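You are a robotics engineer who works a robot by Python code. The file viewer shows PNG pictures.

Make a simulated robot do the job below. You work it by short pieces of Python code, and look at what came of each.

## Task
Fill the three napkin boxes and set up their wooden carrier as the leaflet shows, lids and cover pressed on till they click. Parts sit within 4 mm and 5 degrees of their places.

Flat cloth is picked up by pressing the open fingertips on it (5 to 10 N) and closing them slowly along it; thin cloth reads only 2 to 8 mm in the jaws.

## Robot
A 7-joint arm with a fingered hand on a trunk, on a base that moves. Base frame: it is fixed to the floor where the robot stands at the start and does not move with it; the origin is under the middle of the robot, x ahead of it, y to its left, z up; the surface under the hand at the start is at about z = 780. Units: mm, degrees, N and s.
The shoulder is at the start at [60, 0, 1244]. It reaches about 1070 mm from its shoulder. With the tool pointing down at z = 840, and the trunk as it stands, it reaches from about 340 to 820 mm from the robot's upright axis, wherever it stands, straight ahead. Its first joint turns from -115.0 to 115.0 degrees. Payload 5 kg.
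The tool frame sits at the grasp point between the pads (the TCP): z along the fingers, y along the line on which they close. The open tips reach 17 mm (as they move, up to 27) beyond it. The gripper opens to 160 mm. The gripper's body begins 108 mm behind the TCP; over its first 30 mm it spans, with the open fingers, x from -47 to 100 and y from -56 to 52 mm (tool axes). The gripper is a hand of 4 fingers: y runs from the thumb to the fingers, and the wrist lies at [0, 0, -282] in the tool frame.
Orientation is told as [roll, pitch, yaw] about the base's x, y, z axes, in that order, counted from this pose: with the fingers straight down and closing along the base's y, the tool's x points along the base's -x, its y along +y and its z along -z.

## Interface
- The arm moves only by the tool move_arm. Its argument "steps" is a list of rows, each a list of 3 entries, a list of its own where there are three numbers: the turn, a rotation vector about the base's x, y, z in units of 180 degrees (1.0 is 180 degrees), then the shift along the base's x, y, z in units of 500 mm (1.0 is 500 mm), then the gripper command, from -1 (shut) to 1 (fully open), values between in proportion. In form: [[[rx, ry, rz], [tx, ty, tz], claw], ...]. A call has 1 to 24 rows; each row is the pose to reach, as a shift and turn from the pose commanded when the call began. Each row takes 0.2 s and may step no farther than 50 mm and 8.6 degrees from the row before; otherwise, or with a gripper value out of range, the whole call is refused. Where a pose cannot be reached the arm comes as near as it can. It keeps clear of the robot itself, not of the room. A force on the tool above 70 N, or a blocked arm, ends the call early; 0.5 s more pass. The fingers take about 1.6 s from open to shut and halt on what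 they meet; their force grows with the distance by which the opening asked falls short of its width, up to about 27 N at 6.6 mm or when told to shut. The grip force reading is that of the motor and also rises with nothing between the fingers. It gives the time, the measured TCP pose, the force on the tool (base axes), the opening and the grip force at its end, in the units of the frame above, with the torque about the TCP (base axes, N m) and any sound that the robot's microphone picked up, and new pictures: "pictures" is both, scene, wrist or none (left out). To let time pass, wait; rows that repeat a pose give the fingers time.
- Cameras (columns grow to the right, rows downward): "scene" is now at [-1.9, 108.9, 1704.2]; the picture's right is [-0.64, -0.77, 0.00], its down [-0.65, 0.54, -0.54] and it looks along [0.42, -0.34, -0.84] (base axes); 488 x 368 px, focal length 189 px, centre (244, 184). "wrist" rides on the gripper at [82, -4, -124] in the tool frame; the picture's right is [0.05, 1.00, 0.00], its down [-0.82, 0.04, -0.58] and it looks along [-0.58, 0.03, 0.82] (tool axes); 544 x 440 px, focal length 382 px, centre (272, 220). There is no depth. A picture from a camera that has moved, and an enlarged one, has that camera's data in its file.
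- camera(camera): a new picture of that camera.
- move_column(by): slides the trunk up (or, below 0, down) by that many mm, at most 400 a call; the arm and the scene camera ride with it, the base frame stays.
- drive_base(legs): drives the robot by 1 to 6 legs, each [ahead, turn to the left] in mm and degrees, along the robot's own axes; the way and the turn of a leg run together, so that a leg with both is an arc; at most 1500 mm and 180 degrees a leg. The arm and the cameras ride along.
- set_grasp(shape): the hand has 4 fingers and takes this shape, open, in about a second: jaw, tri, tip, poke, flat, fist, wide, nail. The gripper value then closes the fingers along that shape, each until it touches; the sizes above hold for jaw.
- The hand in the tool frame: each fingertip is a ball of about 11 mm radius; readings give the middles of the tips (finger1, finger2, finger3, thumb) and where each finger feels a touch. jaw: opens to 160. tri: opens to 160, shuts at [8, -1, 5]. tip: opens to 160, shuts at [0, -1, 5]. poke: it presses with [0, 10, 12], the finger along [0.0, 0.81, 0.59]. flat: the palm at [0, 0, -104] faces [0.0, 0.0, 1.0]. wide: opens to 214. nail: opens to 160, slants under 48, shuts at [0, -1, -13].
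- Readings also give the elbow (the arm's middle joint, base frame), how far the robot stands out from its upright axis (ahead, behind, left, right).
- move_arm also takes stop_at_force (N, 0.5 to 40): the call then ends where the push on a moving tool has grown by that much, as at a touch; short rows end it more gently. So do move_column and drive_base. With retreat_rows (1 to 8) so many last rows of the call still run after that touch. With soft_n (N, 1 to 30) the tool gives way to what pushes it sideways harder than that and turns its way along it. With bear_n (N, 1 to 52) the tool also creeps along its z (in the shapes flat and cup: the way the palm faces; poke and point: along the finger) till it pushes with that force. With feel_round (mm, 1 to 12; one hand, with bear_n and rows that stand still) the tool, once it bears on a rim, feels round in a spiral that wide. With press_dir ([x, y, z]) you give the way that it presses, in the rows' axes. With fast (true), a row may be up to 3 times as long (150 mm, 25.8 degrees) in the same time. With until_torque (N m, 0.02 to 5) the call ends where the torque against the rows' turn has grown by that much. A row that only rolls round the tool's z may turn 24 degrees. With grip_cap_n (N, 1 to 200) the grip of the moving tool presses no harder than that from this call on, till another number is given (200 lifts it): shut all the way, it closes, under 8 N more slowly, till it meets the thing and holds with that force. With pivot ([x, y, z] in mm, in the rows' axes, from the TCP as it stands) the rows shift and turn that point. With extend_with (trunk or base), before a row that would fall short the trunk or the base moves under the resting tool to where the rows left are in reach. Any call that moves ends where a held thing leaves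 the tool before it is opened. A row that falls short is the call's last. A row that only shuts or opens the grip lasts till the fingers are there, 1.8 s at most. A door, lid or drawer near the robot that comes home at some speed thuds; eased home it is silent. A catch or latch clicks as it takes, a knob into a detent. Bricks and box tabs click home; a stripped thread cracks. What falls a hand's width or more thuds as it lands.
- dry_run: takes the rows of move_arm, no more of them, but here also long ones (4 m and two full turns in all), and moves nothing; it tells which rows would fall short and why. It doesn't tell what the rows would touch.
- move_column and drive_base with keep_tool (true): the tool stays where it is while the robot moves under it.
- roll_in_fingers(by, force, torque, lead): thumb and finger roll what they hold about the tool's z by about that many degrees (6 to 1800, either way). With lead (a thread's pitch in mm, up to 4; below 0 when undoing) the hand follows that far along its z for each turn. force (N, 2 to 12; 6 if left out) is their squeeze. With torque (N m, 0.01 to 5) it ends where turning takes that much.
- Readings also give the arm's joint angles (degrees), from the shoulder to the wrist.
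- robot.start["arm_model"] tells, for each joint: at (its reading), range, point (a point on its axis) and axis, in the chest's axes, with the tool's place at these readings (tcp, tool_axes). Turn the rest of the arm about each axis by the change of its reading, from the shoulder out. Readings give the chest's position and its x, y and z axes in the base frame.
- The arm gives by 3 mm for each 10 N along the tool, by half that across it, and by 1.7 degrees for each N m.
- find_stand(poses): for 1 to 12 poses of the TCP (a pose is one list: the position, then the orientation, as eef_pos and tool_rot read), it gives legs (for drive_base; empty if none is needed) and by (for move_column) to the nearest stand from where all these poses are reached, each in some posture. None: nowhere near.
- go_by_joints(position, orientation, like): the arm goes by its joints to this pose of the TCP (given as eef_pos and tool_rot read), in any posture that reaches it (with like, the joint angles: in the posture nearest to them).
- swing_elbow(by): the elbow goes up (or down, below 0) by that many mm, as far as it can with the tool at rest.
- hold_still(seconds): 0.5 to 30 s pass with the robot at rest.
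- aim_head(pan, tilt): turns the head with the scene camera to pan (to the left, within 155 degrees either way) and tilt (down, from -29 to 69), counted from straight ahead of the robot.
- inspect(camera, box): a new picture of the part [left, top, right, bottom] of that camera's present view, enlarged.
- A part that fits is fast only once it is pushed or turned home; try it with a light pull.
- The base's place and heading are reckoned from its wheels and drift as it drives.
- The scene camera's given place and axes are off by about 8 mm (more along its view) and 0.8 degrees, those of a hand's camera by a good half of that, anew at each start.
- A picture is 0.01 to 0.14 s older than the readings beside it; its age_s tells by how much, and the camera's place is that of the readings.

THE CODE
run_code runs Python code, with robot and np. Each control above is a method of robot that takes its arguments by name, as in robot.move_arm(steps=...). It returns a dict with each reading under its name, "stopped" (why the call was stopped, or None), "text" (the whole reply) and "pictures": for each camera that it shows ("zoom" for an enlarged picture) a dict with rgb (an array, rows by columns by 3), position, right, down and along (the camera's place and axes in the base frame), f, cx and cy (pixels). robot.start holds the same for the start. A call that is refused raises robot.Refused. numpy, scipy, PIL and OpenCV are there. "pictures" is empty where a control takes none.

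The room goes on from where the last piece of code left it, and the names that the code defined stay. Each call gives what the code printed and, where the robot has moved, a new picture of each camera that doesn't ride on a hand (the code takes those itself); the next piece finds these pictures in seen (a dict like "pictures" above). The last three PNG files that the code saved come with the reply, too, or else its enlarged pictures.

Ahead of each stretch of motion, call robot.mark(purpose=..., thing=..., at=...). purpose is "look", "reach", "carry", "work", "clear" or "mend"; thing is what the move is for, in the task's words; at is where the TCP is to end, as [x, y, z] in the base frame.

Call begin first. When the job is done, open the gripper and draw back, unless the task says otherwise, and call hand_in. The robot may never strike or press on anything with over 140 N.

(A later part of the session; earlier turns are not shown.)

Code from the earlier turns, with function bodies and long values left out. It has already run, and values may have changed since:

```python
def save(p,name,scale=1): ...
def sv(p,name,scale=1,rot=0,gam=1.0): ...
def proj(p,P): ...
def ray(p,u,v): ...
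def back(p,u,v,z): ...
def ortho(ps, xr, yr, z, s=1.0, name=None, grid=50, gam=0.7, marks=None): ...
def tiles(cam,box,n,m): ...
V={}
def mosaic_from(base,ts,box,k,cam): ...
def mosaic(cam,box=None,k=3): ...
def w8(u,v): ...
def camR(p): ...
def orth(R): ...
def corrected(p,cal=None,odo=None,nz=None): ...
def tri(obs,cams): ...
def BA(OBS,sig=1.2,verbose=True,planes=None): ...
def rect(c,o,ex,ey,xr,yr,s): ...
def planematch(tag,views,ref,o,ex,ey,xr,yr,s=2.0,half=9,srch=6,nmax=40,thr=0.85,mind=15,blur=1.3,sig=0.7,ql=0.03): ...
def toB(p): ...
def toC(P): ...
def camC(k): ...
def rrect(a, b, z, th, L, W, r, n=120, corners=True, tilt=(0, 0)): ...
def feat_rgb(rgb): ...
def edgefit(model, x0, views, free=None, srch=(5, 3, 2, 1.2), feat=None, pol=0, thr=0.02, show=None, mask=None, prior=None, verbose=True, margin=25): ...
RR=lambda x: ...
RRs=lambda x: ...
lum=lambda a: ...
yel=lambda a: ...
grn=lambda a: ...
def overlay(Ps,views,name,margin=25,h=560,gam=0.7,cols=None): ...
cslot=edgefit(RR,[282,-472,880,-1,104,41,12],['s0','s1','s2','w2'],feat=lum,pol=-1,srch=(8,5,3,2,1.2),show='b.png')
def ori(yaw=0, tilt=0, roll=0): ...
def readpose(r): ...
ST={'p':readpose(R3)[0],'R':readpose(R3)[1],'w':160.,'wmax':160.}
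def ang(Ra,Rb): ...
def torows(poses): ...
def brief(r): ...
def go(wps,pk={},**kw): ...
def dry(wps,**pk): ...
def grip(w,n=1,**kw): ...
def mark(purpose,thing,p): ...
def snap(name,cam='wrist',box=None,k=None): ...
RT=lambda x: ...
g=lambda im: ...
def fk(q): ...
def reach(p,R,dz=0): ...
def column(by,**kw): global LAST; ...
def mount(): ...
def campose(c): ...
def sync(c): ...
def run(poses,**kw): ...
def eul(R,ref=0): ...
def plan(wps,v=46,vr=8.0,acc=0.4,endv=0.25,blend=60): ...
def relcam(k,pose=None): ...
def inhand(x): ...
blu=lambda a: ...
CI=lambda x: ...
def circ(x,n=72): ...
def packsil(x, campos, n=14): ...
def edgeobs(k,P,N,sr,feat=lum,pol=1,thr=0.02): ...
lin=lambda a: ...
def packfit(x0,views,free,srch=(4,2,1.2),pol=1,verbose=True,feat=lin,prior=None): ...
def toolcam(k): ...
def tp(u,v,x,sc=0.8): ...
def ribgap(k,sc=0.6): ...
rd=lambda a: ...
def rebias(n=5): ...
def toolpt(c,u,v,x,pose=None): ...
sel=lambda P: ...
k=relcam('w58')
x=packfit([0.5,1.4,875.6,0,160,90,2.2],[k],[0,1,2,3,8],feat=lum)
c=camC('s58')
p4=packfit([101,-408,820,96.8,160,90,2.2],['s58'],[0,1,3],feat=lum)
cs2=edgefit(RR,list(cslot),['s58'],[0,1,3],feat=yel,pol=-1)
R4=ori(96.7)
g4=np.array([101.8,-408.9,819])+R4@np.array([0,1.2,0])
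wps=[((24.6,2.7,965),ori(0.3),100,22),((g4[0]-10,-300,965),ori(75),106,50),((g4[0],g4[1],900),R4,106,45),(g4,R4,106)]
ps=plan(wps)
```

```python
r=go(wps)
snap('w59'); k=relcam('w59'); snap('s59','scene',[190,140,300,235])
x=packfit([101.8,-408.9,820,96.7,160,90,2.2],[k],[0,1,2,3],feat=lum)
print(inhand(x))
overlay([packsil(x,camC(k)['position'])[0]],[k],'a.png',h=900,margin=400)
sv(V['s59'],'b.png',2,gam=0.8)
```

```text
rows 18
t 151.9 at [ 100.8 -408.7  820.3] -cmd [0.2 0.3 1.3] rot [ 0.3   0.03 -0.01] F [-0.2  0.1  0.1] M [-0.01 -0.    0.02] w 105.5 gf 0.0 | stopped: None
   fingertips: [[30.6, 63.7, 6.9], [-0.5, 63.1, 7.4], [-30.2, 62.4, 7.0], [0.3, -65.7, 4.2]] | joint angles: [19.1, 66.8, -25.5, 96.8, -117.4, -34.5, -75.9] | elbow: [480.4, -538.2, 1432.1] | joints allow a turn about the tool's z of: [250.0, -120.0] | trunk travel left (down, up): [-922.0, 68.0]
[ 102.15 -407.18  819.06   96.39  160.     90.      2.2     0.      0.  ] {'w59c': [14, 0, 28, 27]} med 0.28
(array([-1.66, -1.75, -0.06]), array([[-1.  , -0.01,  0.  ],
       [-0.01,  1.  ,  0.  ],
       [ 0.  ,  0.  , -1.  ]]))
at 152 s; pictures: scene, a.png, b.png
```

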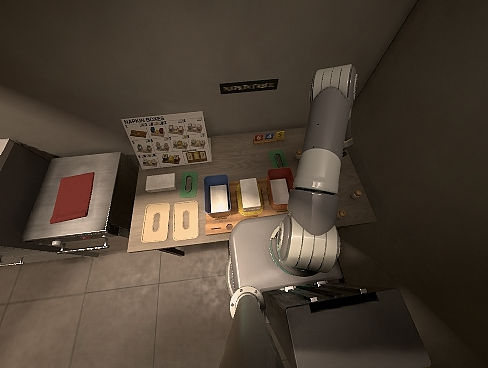

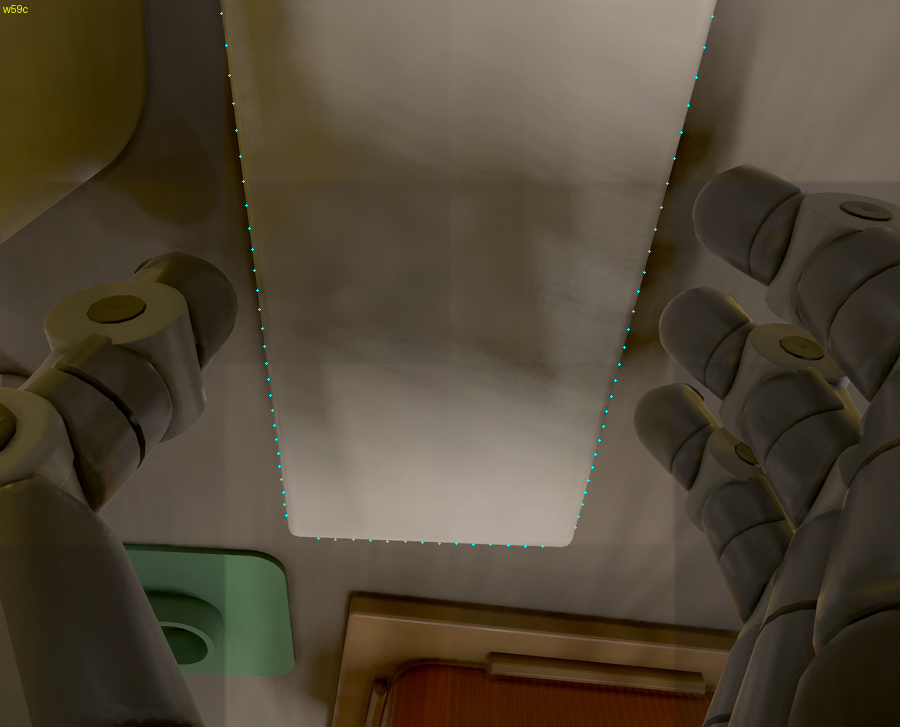

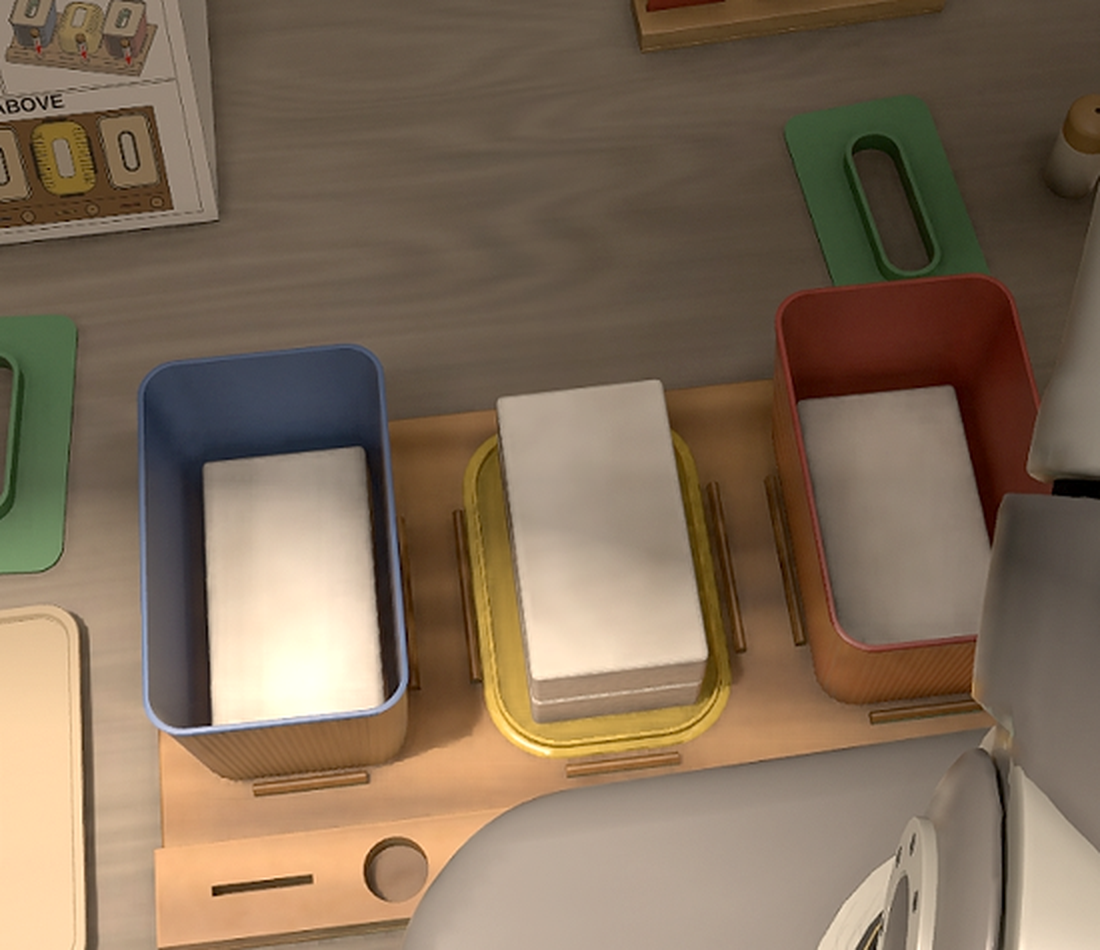

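```python
r=run([(ST['p']+[0,0.8,-1.5],ori(96.5),80)],grip_cap_n=10)
mark('carry','napkin pack (second) into the red box',(-1,-162.3,937.4))
wps=[((100,-405,935),ori(90),None,50),((60,-310,985),ori(55),None,50),((-2,-162.3,985),ori(-0.4),None,18),((-2,-162.3,950),None,None)]
ps=plan(wps)
for p,R,w in ps: print(p.round(0),eul(R).round(0))
r=go(wps)
snap('w60'); k=relcam('w60'); snap('s60','scene',[240,140,330,235])
x=packfit([-1,-163.6,951.5,-0.4,160,90,2.2],[k],[0,1,2,3,8],feat=lum)
print(inhand(x))
overlay([packsil(x,camC(k)['position'])[0],rrect(-0.6,-164.3,919.5,-0.7,194.3,120.5,18)[0]],[k],'a.png',h=900,margin=400)
```

```text
t 152.6 at [  99.9 -407.7  818.5] -cmd [-0.7  0.5  1. ] rot [0.2  0.02 0.19] F [ 0.3 -0.5  0.2] M [ 0.01 -0.01  0.01] w 93.8 gf 10.0 | stopped: None
   fingertips: [[30.5, 56.8, 6.4], [0.4, 57.3, 6.7], [-30.4, 56.0, 7.2], [-0.1, -58.4, 5.2]] | joint angles: [19.1, 66.9, -25.4, 96.9, -117.3, -34.2, -76.0] | elbow: [484.5, -540.1, 1434.7] | joints allow a turn about the tool's z of: [250.0, -120.0] | trunk travel left (down, up): [-922.0, 68.0]
[ 101. -408.  836.] [95. -0.  0.]
[ 100. -407.  873.] [93. -0.  0.]
[  99. -402.  918.] [90. -0.  0.]
[  91. -383.  946.] [82. -0.  0.]
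[  82. -362.  958.] [74. -0.  0.]
[  73. -340.  969.] [66. -0.  0.]
[  63. -318.  979.] [58. -0.  0.]
[  54. -297.  984.] [50. -0.  0.]
[  46. -276.  985.] [42. -0.  0.]
[  37. -254.  985.] [34. -0.  0.]
[  28. -233.  985.] [26. -0.  0.]
[  19. -212.  985.] [18. -0.  0.]
[  10. -190.  985.] [10. -0.  0.]
[   1. -169.  985.] [ 2. -0.  0.]
[  -2. -162.  961.] [-0. -0.  0.]
[  -2. -162.  950.] [-0. -0.  0.]
rows 16
t 156.4 at [  -2.2 -161.9  950.3] -cmd [-0.2  0.4  0.3] rot [-0.1   0.2   0.19] F [ 0.9 -0.2  0.4] M [ 0.    0.04 -0.01] w 86.4 gf 10.1 | stopped: None
   fingertips: [[29.8, 53.1, 5.7], [-0.3, 53.8, 6.5], [-29.7, 54.3, 6.9], [0.3, -55.0, 4.8]] | touch: [[30.3, 46.4, 6.5], [0.1, 45.9, 7.5], [-29.5, 45.8, 7.2], [-0.3, -43.9, 3.8]] | joint angles: [-21.8, 41.0, -38.8, 139.7, -96.4, -28.9, 15.0] | elbow: [448.2, -316.4, 1586.0] | joints allow a turn about the tool's z of: [150.0, -230.0] | trunk travel left (down, up): [-922.0, 68.0]
[  -0.42 -161.95  951.36   -0.72  160.     90.      2.2     0.      0.56] {'w60c': [14, 0, 24, 26]} med 0.12
(array([-1.58,  0.36, -1.36]), array([[-1.  , -0.01, -0.01],
       [-0.01,  1.  , -0.  ],
       [ 0.01,  0.  , -1.  ]]))
at 156 s; pictures: scene, a.png
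```

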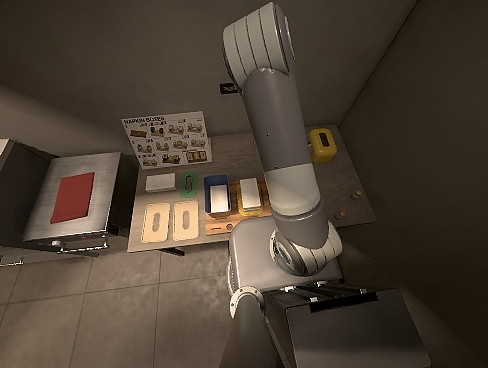

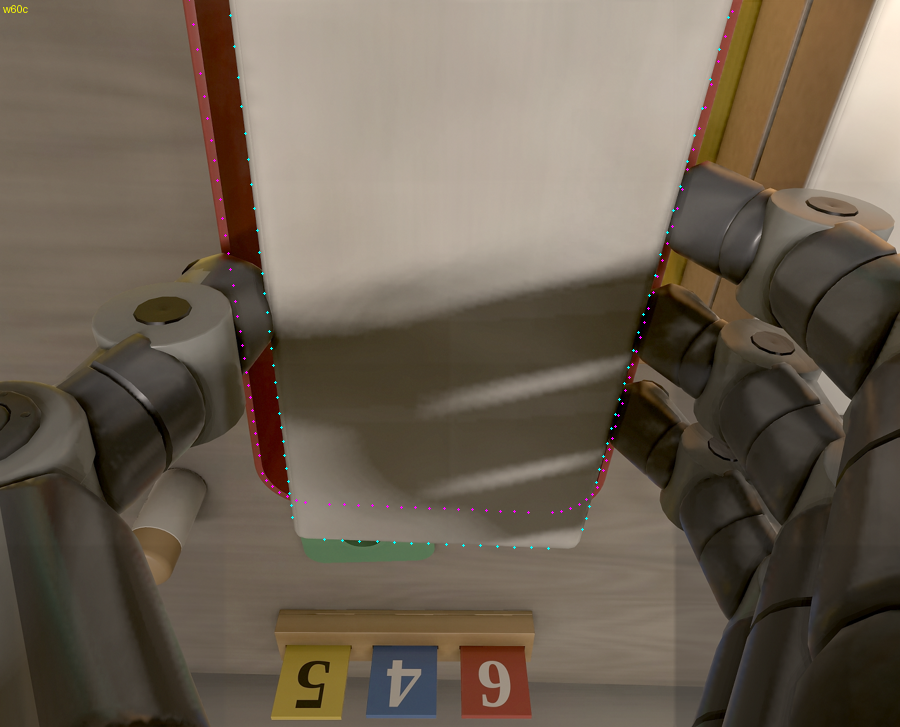

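```python
ortho(camC(k),(-110,120),(-250,-80),919.5,5,'a.png',grid=10,gam=0.6,marks=[np.r_[rrect(-0.6,-164.3,919.5,-0.7,199.6,125.8,20.6)[0]][i:i+1] for i in range(0,200,8) if i<len(rrect(-0.6,-164.3,919.5,-0.7,199.6,125.8,20.6)[0])]);
xr=edgefit(RR,[-0.6,-164.3,919.5,-0.7,194.3,120.5,18],['s59'],[0,1,3],feat=None,show='b.png')
xb=edgefit(RR,[-1.9,165.4,919.5,0,194.3,120.5,18],['s59'],[0,1,3],feat=None)
xp=packfit([0.5,1.4,875.6,0,160,90,2.2],['s59'],[0,1,3],feat=lum)
```

```text
[  -1.17 -162.88  919.5    -1.43  194.3   120.5    18.  ] {'s59': (66, 0.25)}
[ -2.51 165.33 919.5   -0.37 194.3  120.5   18.  ] {'s59': (77, 0.27)}
[ -0.64   0.37 875.6    0.42 160.    90.     2.2    0.     0.  ] {'s59': [14, 0, 0, 28]} med 0.01
at 156 s; pictures: a.png, b.png
```

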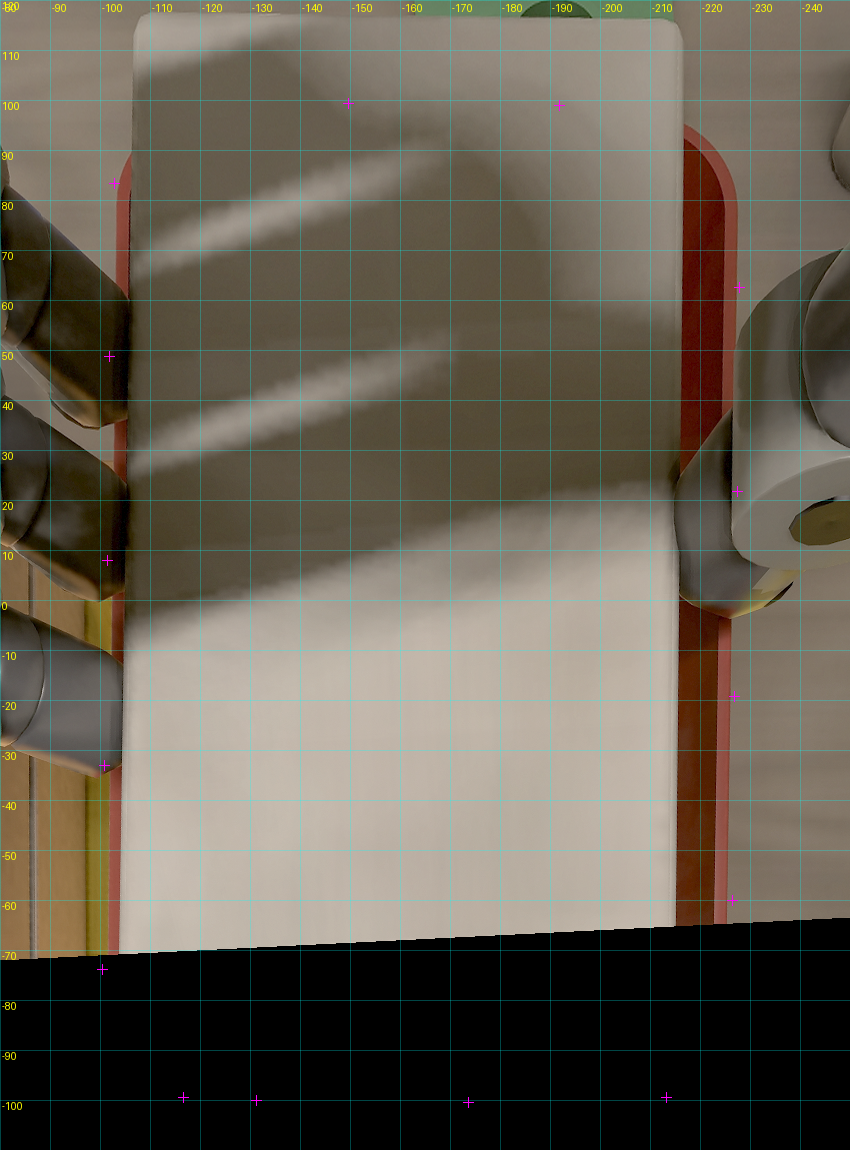

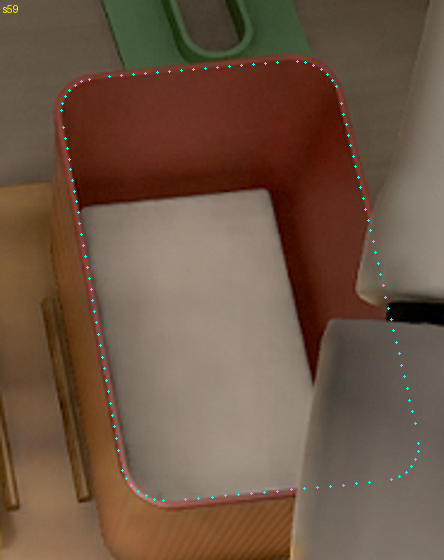

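```python
r=run([((-2.8,-163.8,943),ori(-0.1),80),((-2.8,-163.8,937.4),ori(-0.1),80),((-2.8,-163.8,937.4),ori(-0.1),80)],grip_cap_n=3,stop_at_force=4)
mark('clear','napkin pack in the red box',(-2.8,-163.8,937.4))
r=grip(98)
snap('w61'); k=relcam('w61')
x=packfit([-1,-164.5,875.6,-0.4,160,90,2.2],[k],[0,1,2,3],feat=lum)
overlay([packsil(x,camC(k)['position'])[0],rrect(-0.6,-164.3,919.5,-0.7,194.3,120.5,18)[0]],[k],'a.png',h=900,margin=400)
snap('s61','scene',[130,150,240,250])
ortho(camC('s61'),(-200,300),(250,620),820,2.5,'b.png',grid=50,gam=0.7);
```

```text
t 157.4 at [  -4.5 -163.4  938.8] -cmd [-1.7  0.4  1.4] rot [-0.   -0.3  -0.01] F [-0.9 -0.5 -0.2] M [0.   0.03 0.01] w 87.1 gf 3.4 | stopped: None
   fingertips: [[29.8, 53.1, 5.7], [-0.3, 53.8, 6.5], [-29.8, 54.4, 6.0], [0.2, -54.8, 3.6]] | touch: [[30.1, 44.7, 5.5], [0.5, 44.4, 6.5], [-30.0, 45.1, 6.4], [-0.2, -44.6, 4.3]] | joint angles: [-19.2, 42.4, -36.2, 139.6, -91.4, -27.4, 8.9] | elbow: [456.0, -325.0, 1577.6] | joints allow a turn about the tool's z of: [160.0, -230.0] | trunk travel left (down, up): [-922.0, 68.0]
t 158.5 at [  -4.5 -163.3  938.8] -cmd [-1.7  0.5  1.4] rot [-0.   -0.3  -0.01] F [-0.5  0.3  0.4] M [-0.05 -0.02 -0.03] w 97.1 gf 0.0 | stopped: None
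   mean force: [0.26, -0.37, -0.37] | fingertips: [[29.4, 58.9, 6.6], [-0.5, 58.8, 7.2], [-30.3, 58.6, 5.7], [0.0, -61.8, 5.3]] | joint angles: [-19.2, 42.4, -36.2, 139.7, -91.3, -27.4, 8.9] | elbow: [456.0, -325.0, 1577.6] | joints allow a turn about the tool's z of: [160.0, -230.0] | trunk travel left (down, up): [-922.0, 68.0]
[  -3.94 -169.07  873.94    0.18  160.     90.      2.2     0.      0.  ] {'w61c': [14, 0, 26, 24]} med 0.16
at 159 s; pictures: scene, a.png, b.png
```

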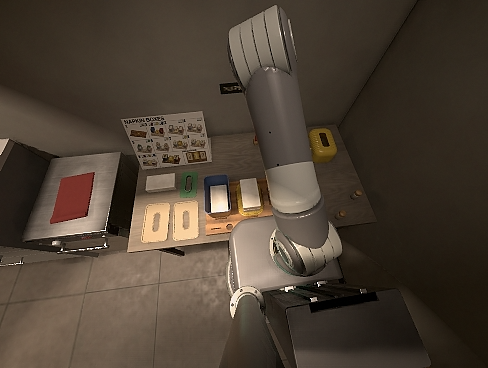

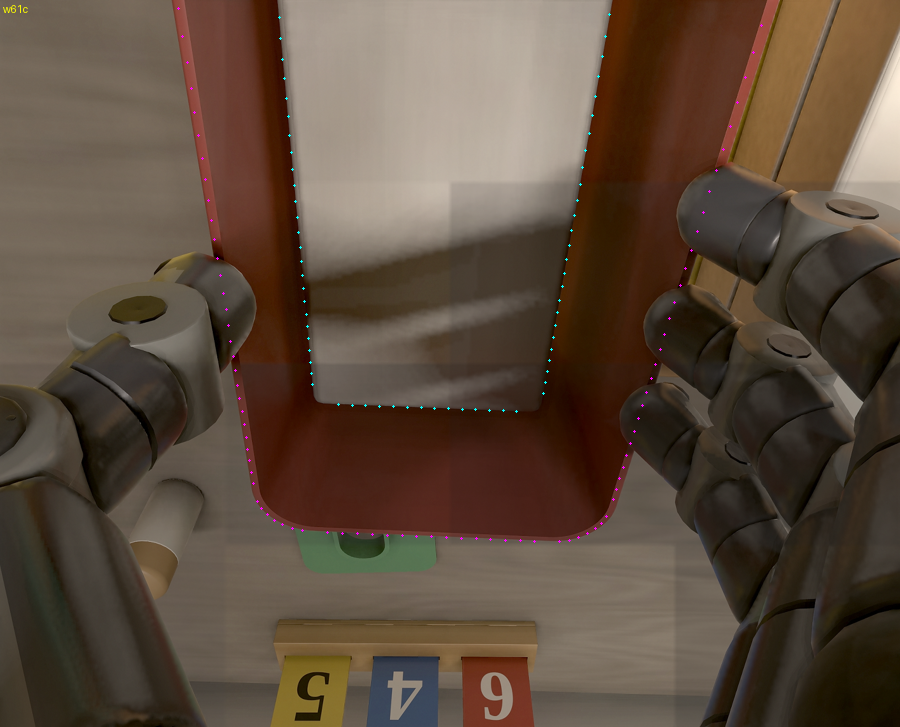

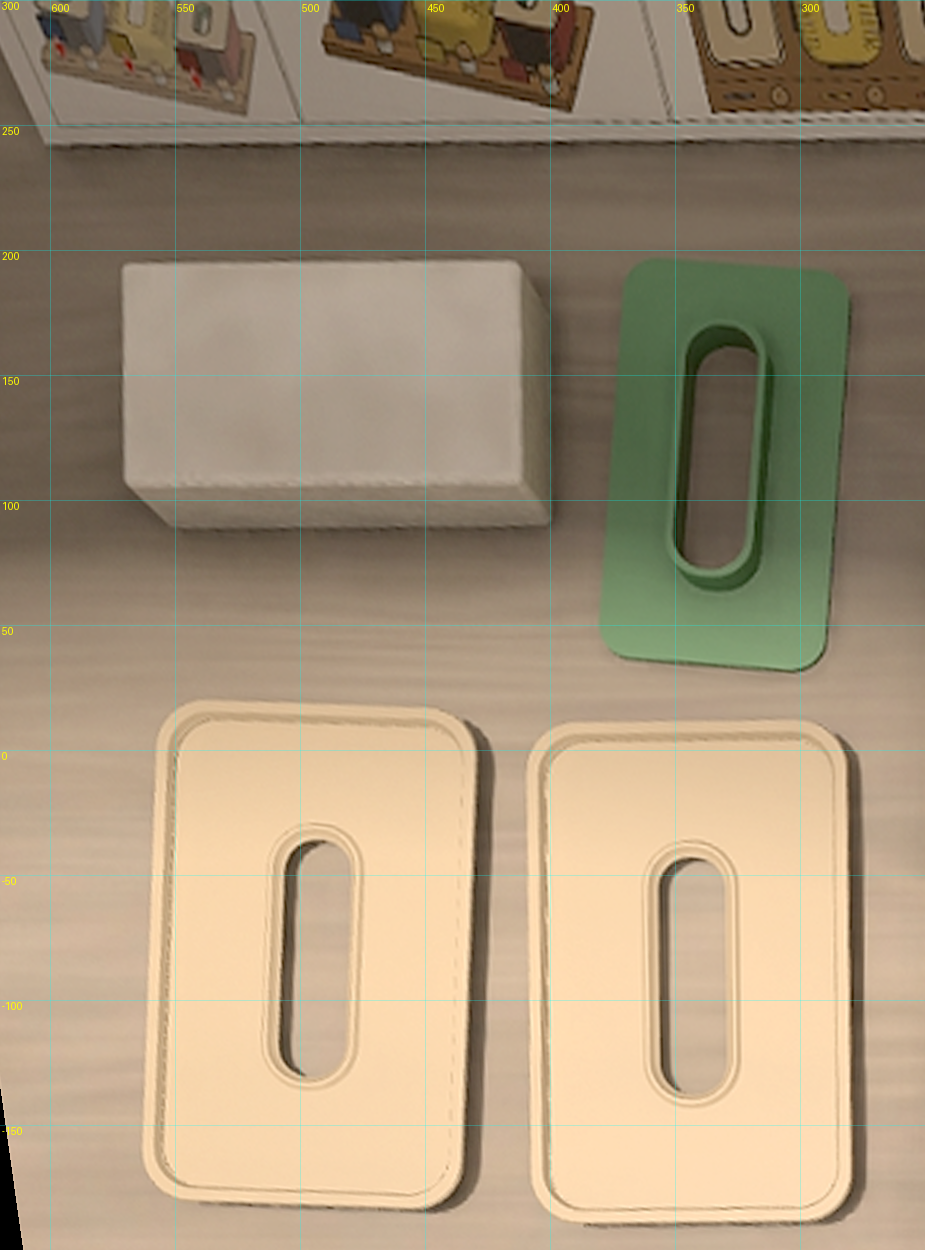

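```python
def nofing(k,P,N,uv,c):
    m=np.ones(len(P),bool)
    m&=~((uv[:,0]<520)&(uv[:,1]>440)&(uv[:,1]<700))
    m&=~((uv[:,0]>1080)&(uv[:,1]>280)&(uv[:,1]<860))
    return m
xo=edgefit(RR,[-0.6,-164.3,918.3,-0.7,199.6,125.8,20.6],[k],[0,1,2,3],feat=rd,pol=1,mask=nofing,show='b.png',srch=(3,2,1.2))
x=packfit([-3.9,-169,xo[2]-44,0,160,90,2.2],[k],[0,1,3],feat=lum)
x=packfit([-3.9,-169,xo[2]-44,0,160,90,2.2],[k],[0,1,2,3],feat=lum)
print('rel',x[:4]-xo[:4])
snap('s61b','scene',[250,150,330,230]); sv(V['s61b'],'a.png',2,gam=0.7)
```

```text
[   0.05 -163.7   916.67   -0.61  199.6   125.8    20.6 ] {'w61c': (56, 0.23)}
[  -2.9  -169.07  872.67   -0.13  160.     90.      2.2     0.      0.  ] {'w61c': [14, 0, 26, 24]} med 1.11
[  -3.94 -169.07  873.93    0.18  160.     90.      2.2     0.      0.  ] {'w61c': [14, 0, 26, 24]} med 0.14
rel [ -3.99  -5.37 -42.73   0.79]
at 159 s; pictures: b.png, a.png
```

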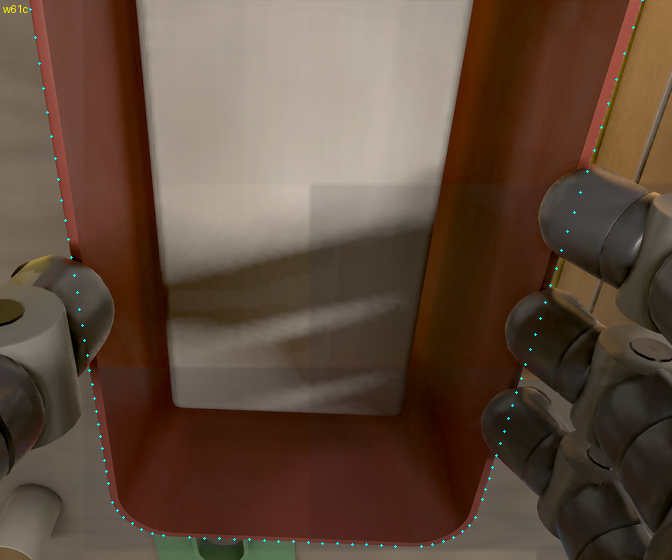

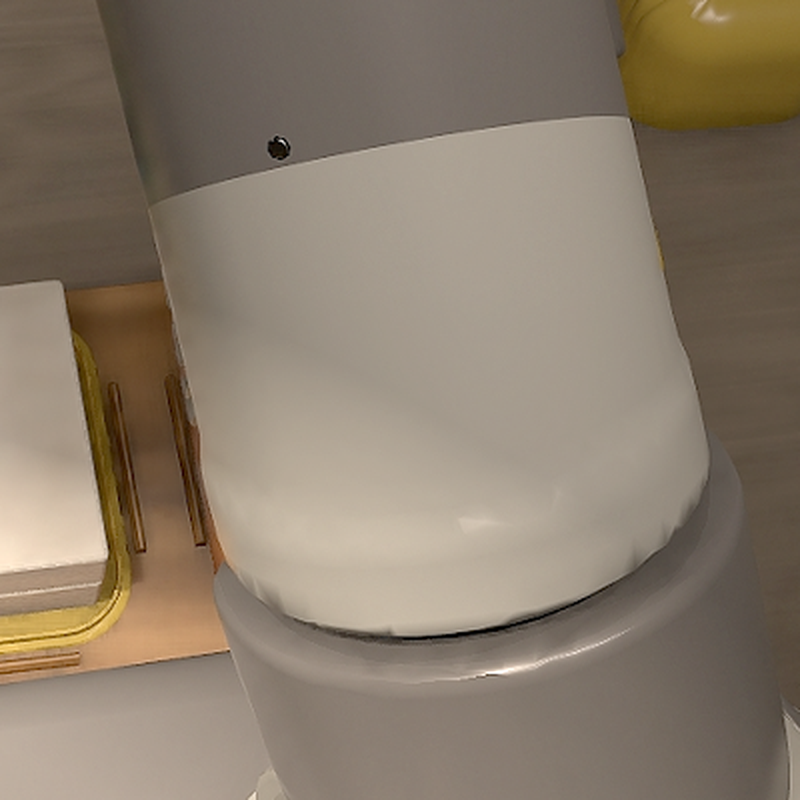

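```python
mark('mend','napkin pack in the red box (centre it)',(-3.5,-168.3,893))
r=run([((-3.2,-166,937.4),ori(-0.1),5)],grip_cap_n=3)
r=run([((-3.5,-168.3,925),ori(-0.1),5),((-3.5,-168.3,905),ori(-0.1),5),((-3.5,-168.3,897),ori(-0.1),5),((-3.5,-168.3,894),ori(-0.1),5),((-3.5,-168.3,892),ori(-0.1),5),((-3.5,-168.3,890),ori(-0.1),5),((-3.5,-168.3,888),ori(-0.1),5)],stop_at_force=2.5)
snap('w62'); k=relcam('w62')
xo=edgefit(RR,[-0.3,-164,918,-0.7,199.6,125.8,20.6],[k],[0,1,2,3],feat=rd,pol=1,srch=(3,2,1.2))
x=packfit([-3.9,-169,874.5,0,160,90,2.2],[k],[0,1,2,3],feat=lum)
overlay([packsil(x,camC(k)['position'])[0],RR(xo)[0]],[k],'a.png',h=900,margin=400)
```

```text
t 159.2 at [  -2.5 -166.5  938.5] -cmd [ 0.7 -0.5  1.1] rot [-0.   -0.3  -0.01] F [ 0.  -1.1 -1.4] M [ 0.01 -0.02  0.03] w 70.9 gf 0.1 | stopped: None
   fingertips: [[30.4, 43.4, 7.1], [0.0, 43.8, 7.9], [-30.3, 43.4, 6.2], [-0.3, -50.0, 5.3]] | joint angles: [-18.9, 42.5, -36.3, 139.6, -91.3, -27.5, 8.5] | elbow: [453.7, -324.0, 1575.9] | joints allow a turn about the tool's z of: [160.0, -230.0] | trunk travel left (down, up): [-922.0, 68.0]
t 162.1 at [  -4.  -168.4  894.4] -cmd [-0.5 -0.1  0. ] rot [-0.   -0.3  -0.01] F [ 0.  -0.5  0.6] M [ 0.03 -0.    0.  ] w 6.0 gf 0.0 | stopped: stopped in row 7: the force on the tool changed by as much as was asked; the commanded pose now lies on the row's line, as far along as the tool got
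   fingertips: [[29.7, 13.9, 6.5], [-0.3, 13.7, 6.3], [-30.2, 12.9, 5.4], [-0.5, -14.3, 3.6]] | touch: [-, -, -, [7.8, -17.5, 19.4]] | joint angles: [-14.3, 49.5, -30.8, 137.1, -77.0, -26.6, -4.9] | elbow: [486.1, -343.8, 1537.2] | joints allow a turn about the tool's z of: [360.0, -210.0] | trunk travel left (down, up): [-923.0, 67.0] | stopped in row 7: the force on the tool changed by as much as was asked; the commanded pose now lies on the row's line, as far along as the tool got
[  -0.1  -163.37  918.38   -0.61  199.6   125.8    20.6 ] {'w62c': (41, 0.23)}
[  -4.09 -168.63  876.02    0.21  160.     90.      2.2     0.      0.  ] {'w62c': [13, 0, 11, 19]} med 0.14
at 162 s; pictures: scene, a.png
```

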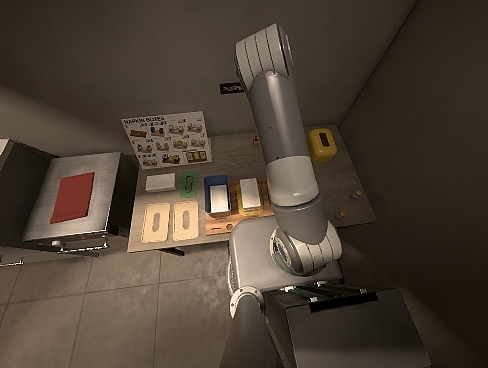

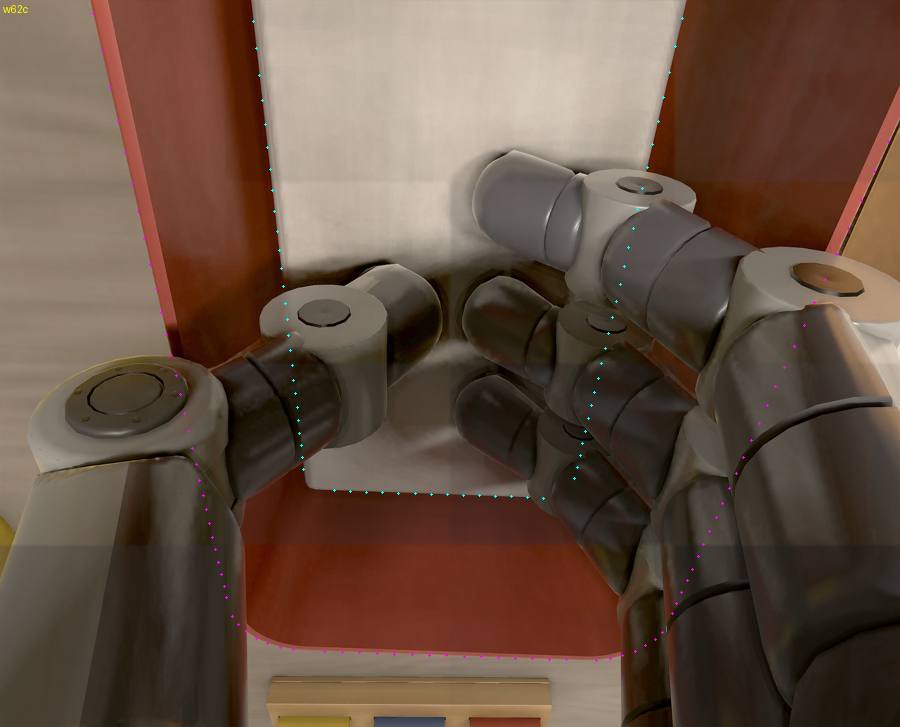

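```python
p=ST['p'].copy()
r=run([(p+[0,0,-1.4],ST['R'],5),(p+[1.1,1.7,-1.5],ST['R'],5),(p+[2.2,3.4,-1.5],ST['R'],5),(p+[3.2,5.0,-1.5],ST['R'],5)],stop_at_force=10)
snap('w63'); k=relcam('w63')
xo=edgefit(RR,[-0.3,-164,918,-0.7,199.6,125.8,20.6],[k],[0,1,2,3],feat=rd,pol=1,srch=(3,2,1.2))
x=packfit([-2,-165.5,876,0,160,90,2.2],[k],[0,1,2,3],feat=lum,srch=(5,3,2,1.2))
print('rel',x[:4]-xo[:4])
overlay([packsil(x,camC(k)['position'])[0],RR(xo)[0]],[k],'a.png',h=900,margin=400)
```

```text
t 163.4 at [  -1.4 -164.2  893.3] -cmd [-1.1 -0.9  0.4] rot [-0.3  -0.2   0.09] F [-0.7 -1.1  3.2] M [-0.11  0.02 -0.03] w 5.5 gf 0.1 | stopped: None
   fingertips: [[29.7, 13.9, 6.5], [-0.3, 13.7, 6.3], [-30.2, 12.9, 5.4], [0.6, -16.3, 3.5]] | touch: [-, -, -, [3.3, -17.4, 19.1]] | joint angles: [-15.0, 49.3, -30.4, 136.9, -77.7, -26.0, -3.5] | elbow: [486.8, -343.3, 1540.1] | joints allow a turn about the tool's z of: [360.0, -210.0] | trunk travel left (down, up): [-923.0, 67.0]
[   0.91 -162.91  916.63   -0.6   199.6   125.8    20.6 ] {'w63c': (40, 0.3)}
[  -1.06 -164.68  874.16    0.62  160.     90.      2.2     0.      0.  ] {'w63c': [13, 0, 12, 18]} med 0.14
rel [ -1.97  -1.77 -42.47   1.22]
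at 163 s; pictures: scene, a.png
```

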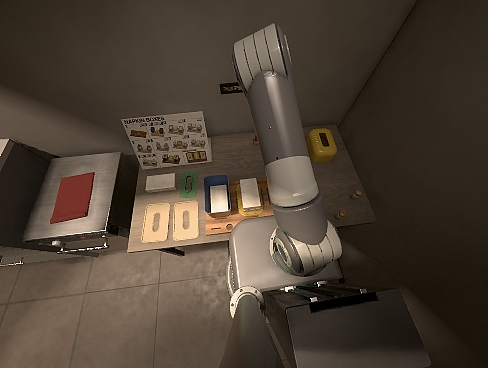

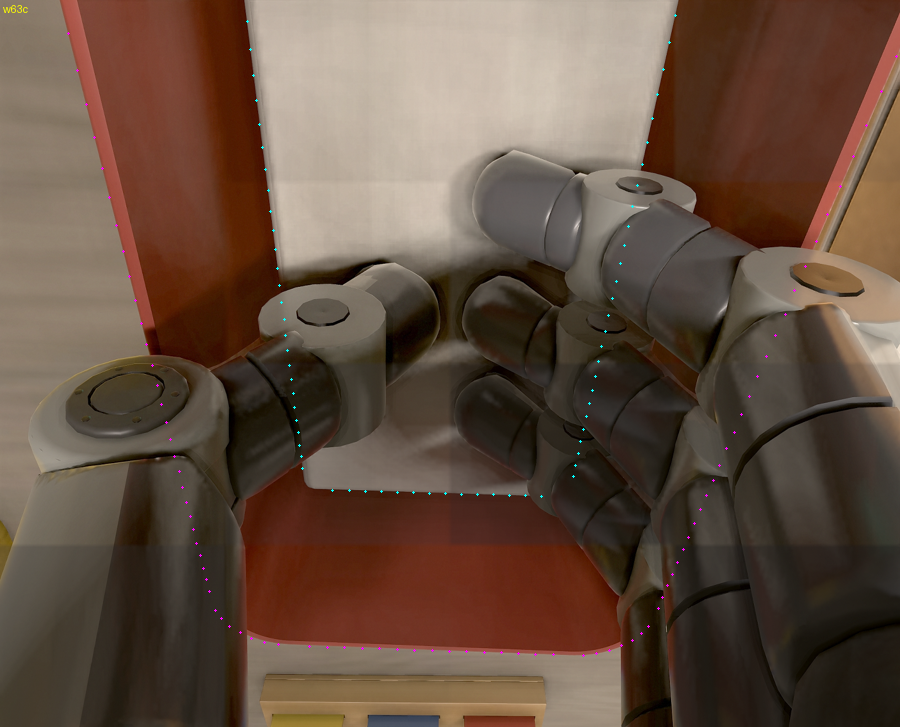

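```python
p=ST['p'].copy()
r=run([(p+[1.2,1.6,0],ST['R'],5)])
snap('w64'); k=relcam('w64')
xo=edgefit(RR,[0.5,-163,917,-0.7,199.6,125.8,20.6],[k],[0,1,2,3],feat=rd,pol=1,srch=(3,2,1.2))
x=packfit([0,-163.5,874.5,0.6,160,90,2.2],[k],[0,1,2,3],feat=lum,srch=(5,3,2,1.2))
print('rel',x[:4]-xo[:4])
p5=packfit([151,491,820,90.3,160,90,2.2],['s61'],[0,1,3],feat=lum)
overlay([packsil(p5,camC('s61')['position'])[0]],['s61'],'a.png',h=600,margin=60)
R5=ori(p5[3]); g5=np.array([p5[0]+0.7,p5[1],818])+R5@np.array([0,1.0,0]); print(g5,reach(g5,R5,70))
wps=[((ST['p'][0],ST['p'][1]-1,965),None,5,22),((120,380,965),ori(80),106,70),((g5[0],g5[1],890),R5,106,40),(g5,R5,106)]
ps=plan(wps)
for p,R,w in ps: print(p.round(0),eul(R).round(0),round(w))
dry(wps)
```

```text
t 163.8 at [  -1.5 -162.8  893.2] -cmd [-2.4 -1.1  0.3] rot [-0.3  -0.2   0.09] F [ 0.1 -0.6  4.5] M [-0.08 -0.01 -0.01] w 5.4 gf 0.1 | stopped: None
   fingertips: [[29.7, 13.9, 6.5], [-0.3, 13.7, 6.3], [-30.2, 12.9, 5.4], [0.6, -16.3, 3.5]] | touch: [-, -, -, [3.0, -18.5, 17.5]] | joint angles: [-15.1, 49.3, -30.3, 136.9, -78.0, -25.8, -3.1] | elbow: [486.7, -337.2, 1539.1] | joints allow a turn about the tool's z of: [360.0, -210.0] | trunk travel left (down, up): [-923.0, 67.0]
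[   1.2  -162.69  916.52   -0.6   199.6   125.8    20.6 ] {'w64c': (41, 0.35)}
[  -0.12 -163.62  874.07    0.7   160.     90.      2.2     0.      0.  ] {'w64c': [13, 0, 13, 20]} med 0.12
rel [ -1.32  -0.93 -42.45   1.3 ]
[151.16 491.53 820.    90.43 160.    90.     2.2    0.     0.  ] {'s61': [14, 0, 0, 28]} med 0.01
[150.86 491.52 818.  ] 776.6572482363849
[   1. -162.  911.] [-0. -0.  0.] 5
[   1. -162.  947.] [-0. -0.  0.] 5
[   9. -128.  965.] [ 5. -0.  0.] 12
[ 18. -83. 965.] [12. -0.  0.] 20
[ 28. -39. 965.] [18. -0.  0.] 28
[ 38.   5. 965.] [25. -0.  0.] 36
[ 47.  49. 965.] [31. -0.  0.] 44
[ 57.  93. 965.] [38. -0.  0.] 53
[ 67. 137. 965.] [44. -0.  0.] 61
[ 76. 182. 965.] [51. -0.  0.] 69
[ 86. 226. 965.] [57. -0.  0.] 77
[ 96. 270. 965.] [64. -0.  0.] 86
[106. 314. 965.] [70. -0.  0.] 94
[116. 358. 960.] [76. -0.  0.] 101
[126. 400. 947.] [82. -0.  0.] 105
[136. 438. 926.] [85. -0.  0.] 106
[146. 474. 899.] [89. -0.  0.] 106
[151. 491. 859.] [90. -0.  0.] 106
[151. 492. 829.] [90. -0.  0.] 106
[151. 492. 818.] [90. -0.  0.] 106
20 rows: every row is in reach
fingertips at the last pose, as now bent (base frame): [[737.0, 88.0, 811.0], [743.0, 118.0, 811.0], [749.0, 147.0, 812.0], [771.0, 112.0, 814.0]]
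at 164 s; pictures: scene, a.png
```

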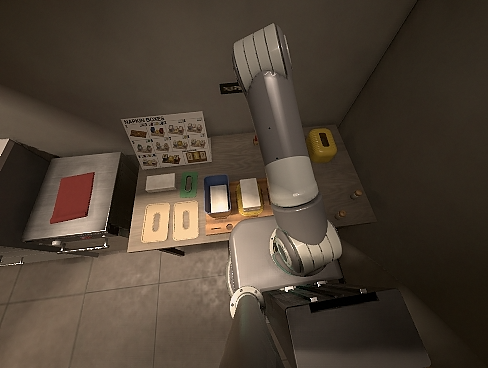

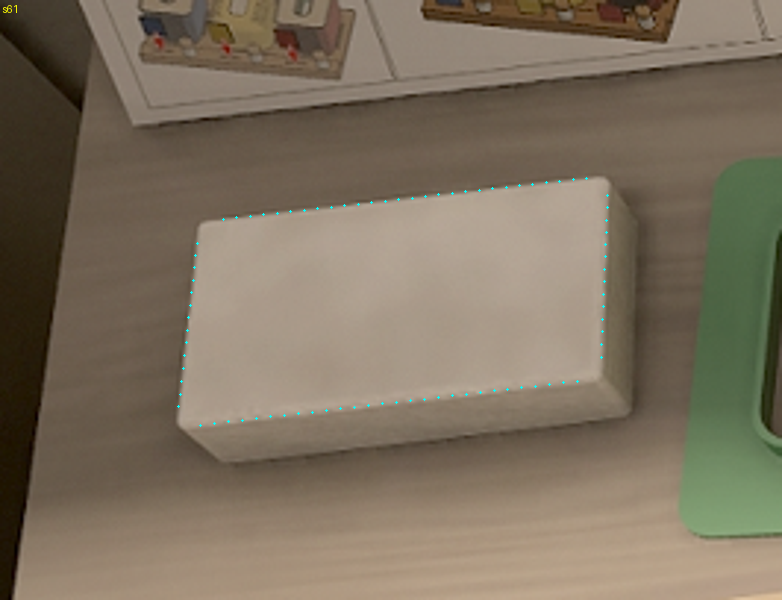

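```python
g5[2]=816
mark('reach','napkin pack (second, for the blue box)',g5)
p=ST['p']
wps=[((p[0]-1,p[1]-0.8,968),None,5,22),((120,380,965),ori(80),106,70),((g5[0],g5[1],890),R5,106,40),(g5,R5,106)]
r=go(wps,pk=dict(acc=0.34))
snap('w65'); k=relcam('w65'); snap('s65','scene',[190,140,320,235])
x=packfit([151.8,491.5,820,90.4,160,90,2.2],[k],[0,1,2,3],feat=lum)
print(inhand(x))
overlay([packsil(x,camC(k)['position'])[0]],[k],'a.png',h=700,margin=400)
sv(V['s65'],'b.png',2,gam=0.8)
```

```text
rows 21
t 168.5 at [151.2 491.8 814.7] -cmd [ 0.4  0.3 -1.3] rot [0.2  0.2  0.06] F [0.7 0.7 0.6] M [-0.01  0.02 -0.01] w 101.7 gf 0.0 | stopped: None
   fingertips: [[30.5, 63.0, 6.3], [0.5, 62.8, 6.0], [-30.4, 63.4, 5.4], [-0.5, -65.3, 4.1]] | joint angles: [-56.0, 93.0, -29.0, 30.2, -126.3, -71.7, 60.9] | elbow: [454.5, -80.8, 1258.9] | joints allow a turn about the tool's z of: [110.0, -240.0] | trunk travel left (down, up): [-923.0, 67.0]
[150.01 493.23 821.45  90.22 160.    90.     2.2    0.     0.  ] {'w65c': [14, 0, 25, 27]} med 0.12
(array([-1.71,  0.84, -5.45]), array([[-1., -0.,  0.],
       [-0.,  1.,  0.],
       [ 0.,  0., -1.]]))
at 168 s; pictures: scene, a.png, b.png
```

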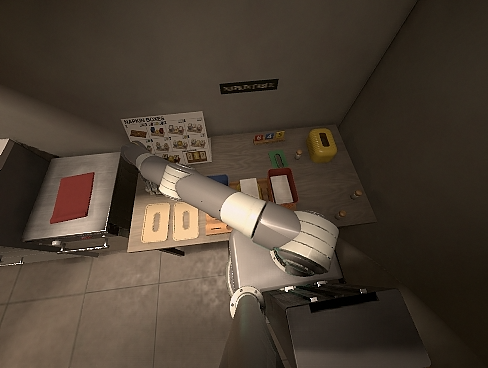

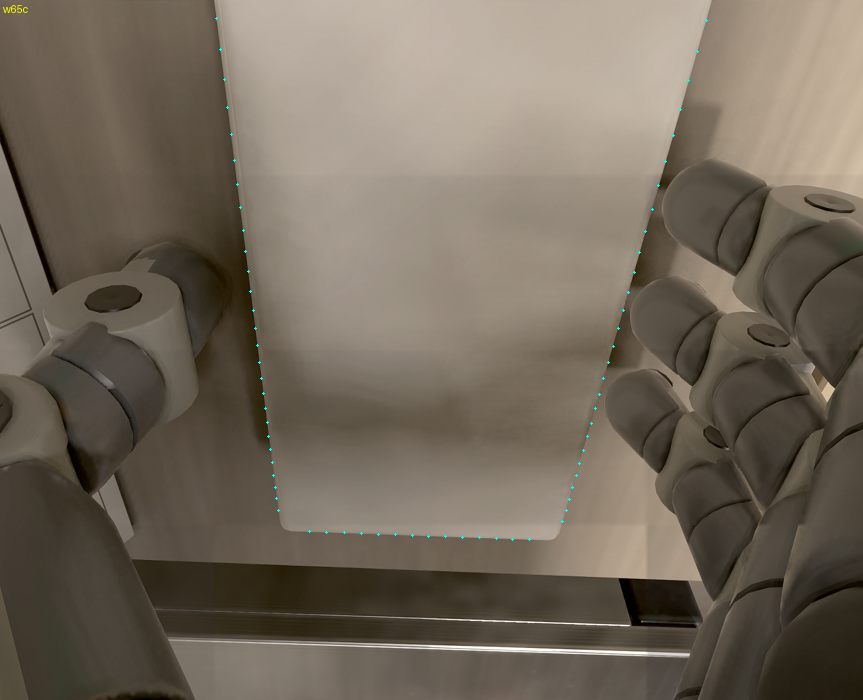

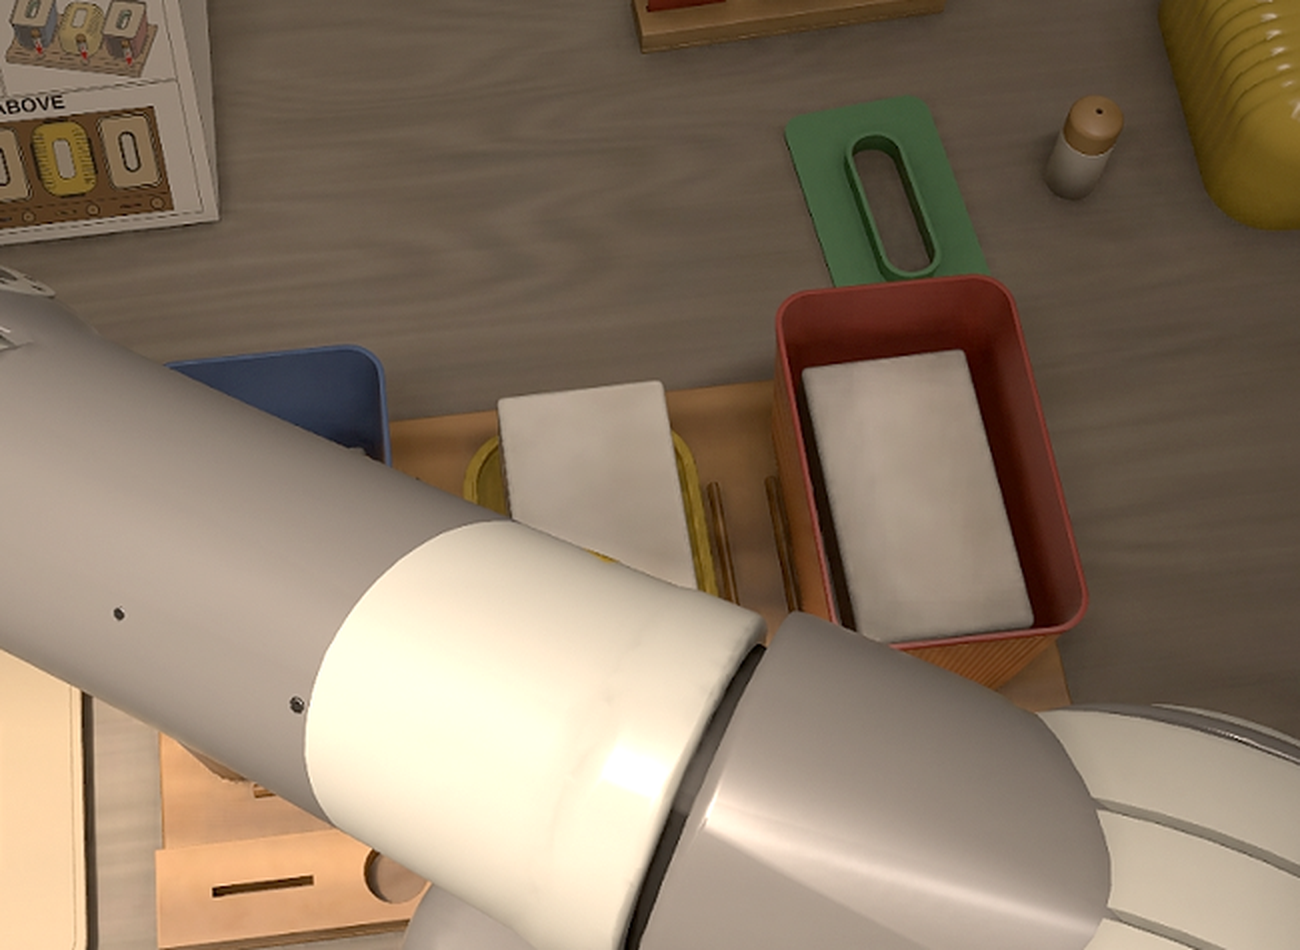

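```python
xr=edgefit(RR,[-0.6,-164.3,919.5,-0.7,194.3,120.5,18],['s65'],[0,1,3],feat=None)
x=packfit([-1,-164.5,876,0.6,160,90,2.2],['s65'],[0,1,3],feat=lum); print('red rel',x[:4]-xr[:4])
r=grip(80,grip_cap_n=10)
mark('carry','napkin pack (second) into the blue box',(-3,167.5,937.4))
wps=[((149,487,935),ori(86),None,50),((85,345,990),ori(52),None,50),((-3,167.5,990),ori(0),None,18),((-3,167.5,950),None,None)]
ps=plan(wps)
for p,R,w in ps: print(p.round(0),eul(R).round(0))
r=go(wps)
snap('w66'); k=relcam('w66')
x=packfit([-1.3,166.5,955.5,0,160,90,2.2],[k],[0,1,2,3,8],feat=lum)
print(inhand(x))
ortho(camC(k),(-80,120),(80,250),919.5,5,'a.png',grid=10,gam=0.6);
```

```text
[   1.43 -164.1   919.5    -0.21  194.3   120.5    18.  ] {'s65': (92, 0.25)}
[  -2.5  -164.76  876.      0.8   160.     90.      2.2     0.      0.  ] {'s65': [14, 0, 0, 28]} med 0.0
red rel [ -3.92  -0.66 -43.5    1.01]
t 170.0 at [152.  491.5 814.3] -cmd [ 1.2 -0.  -1.7] rot [0.2  0.1  0.06] F [ 0.9 -0.  -0.3] M [-0.02  0.01  0.04] w 85.6 gf 9.8 | stopped: None
   mean force: [-0.08, -0.05, -0.05] | fingertips: [[29.6, 55.0, 7.5], [-0.5, 55.0, 6.9], [-29.7, 54.5, 6.5], [-0.2, -54.0, 3.8]] | touch: [[30.2, 46.4, 7.6], [1.2, 46.4, 7.0], [-30.3, 46.1, 6.3], [0.2, -44.2, 3.4]] | joint angles: [-56.0, 93.0, -29.0, 30.1, -126.3, -71.7, 60.9] | elbow: [452.5, -80.8, 1258.8] | joints allow a turn about the tool's z of: [110.0, -240.0] | trunk travel left (down, up): [-923.0, 67.0]
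[151. 491. 834.] [90. -0.  0.]
[150. 489. 870.] [88. -0.  0.]
[148. 484. 914.] [86. -0.  0.]
[136. 458. 945.] [79. -0.  0.]
[122. 426. 959.] [71. -0.  0.]
[107. 394. 971.] [64. -0.  0.]
[ 92. 362. 983.] [56. -0.  0.]
[ 79. 332. 989.] [48. -0.  0.]
[ 65. 305. 990.] [40. -0.  0.]
[ 52. 279. 990.] [33. -0.  0.]
[ 39. 252. 990.] [25. -0.  0.]
[ 26. 226. 990.] [17. -0.  0.]
[ 13. 199. 990.] [ 9. -0.  0.]
[ -0. 173. 988.] [ 1. -0.  0.]
[ -3. 168. 961.] [ 0. -0.  0.]
[ -3. 168. 950.] [ 0. -0.  0.]
rows 16
t 173.7 at [ -3.1 166.6 949. ] -cmd [-0.1 -0.9 -1. ] rot [-0.4  -0.    0.19] F [ 1.1 -0.2 -1.5] M [-0.02 -0.01  0.02] w 85.5 gf 9.7 | stopped: None
   fingertips: [[30.0, 54.2, 7.3], [-0.5, 55.0, 6.9], [-29.7, 54.5, 6.5], [-0.2, -54.0, 3.8]] | touch: [[29.9, 45.6, 7.2], [-0.9, 45.8, 7.3], [-30.6, 45.9, 7.6], [0.7, -43.4, 3.5]] | joint angles: [-71.2, 45.1, -38.6, 127.8, -108.3, -34.1, 82.2] | elbow: [337.7, -100.1, 1562.5] | joints allow a turn about the tool's z of: [90.0, -290.0] | trunk travel left (down, up): [-923.0, 67.0]
[ -1.45 168.09 955.47  -0.09 160.    90.     2.2    0.     0.19] {'w66c': [13, 0, 23, 27]} med 0.11
(array([-1.55,  0.59, -5.47]), array([[-1., -0., -0.],
       [-0.,  1., -0.],
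       [ 0.,  0., -1.]]))
at 174 s; pictures: scene, a.png
```

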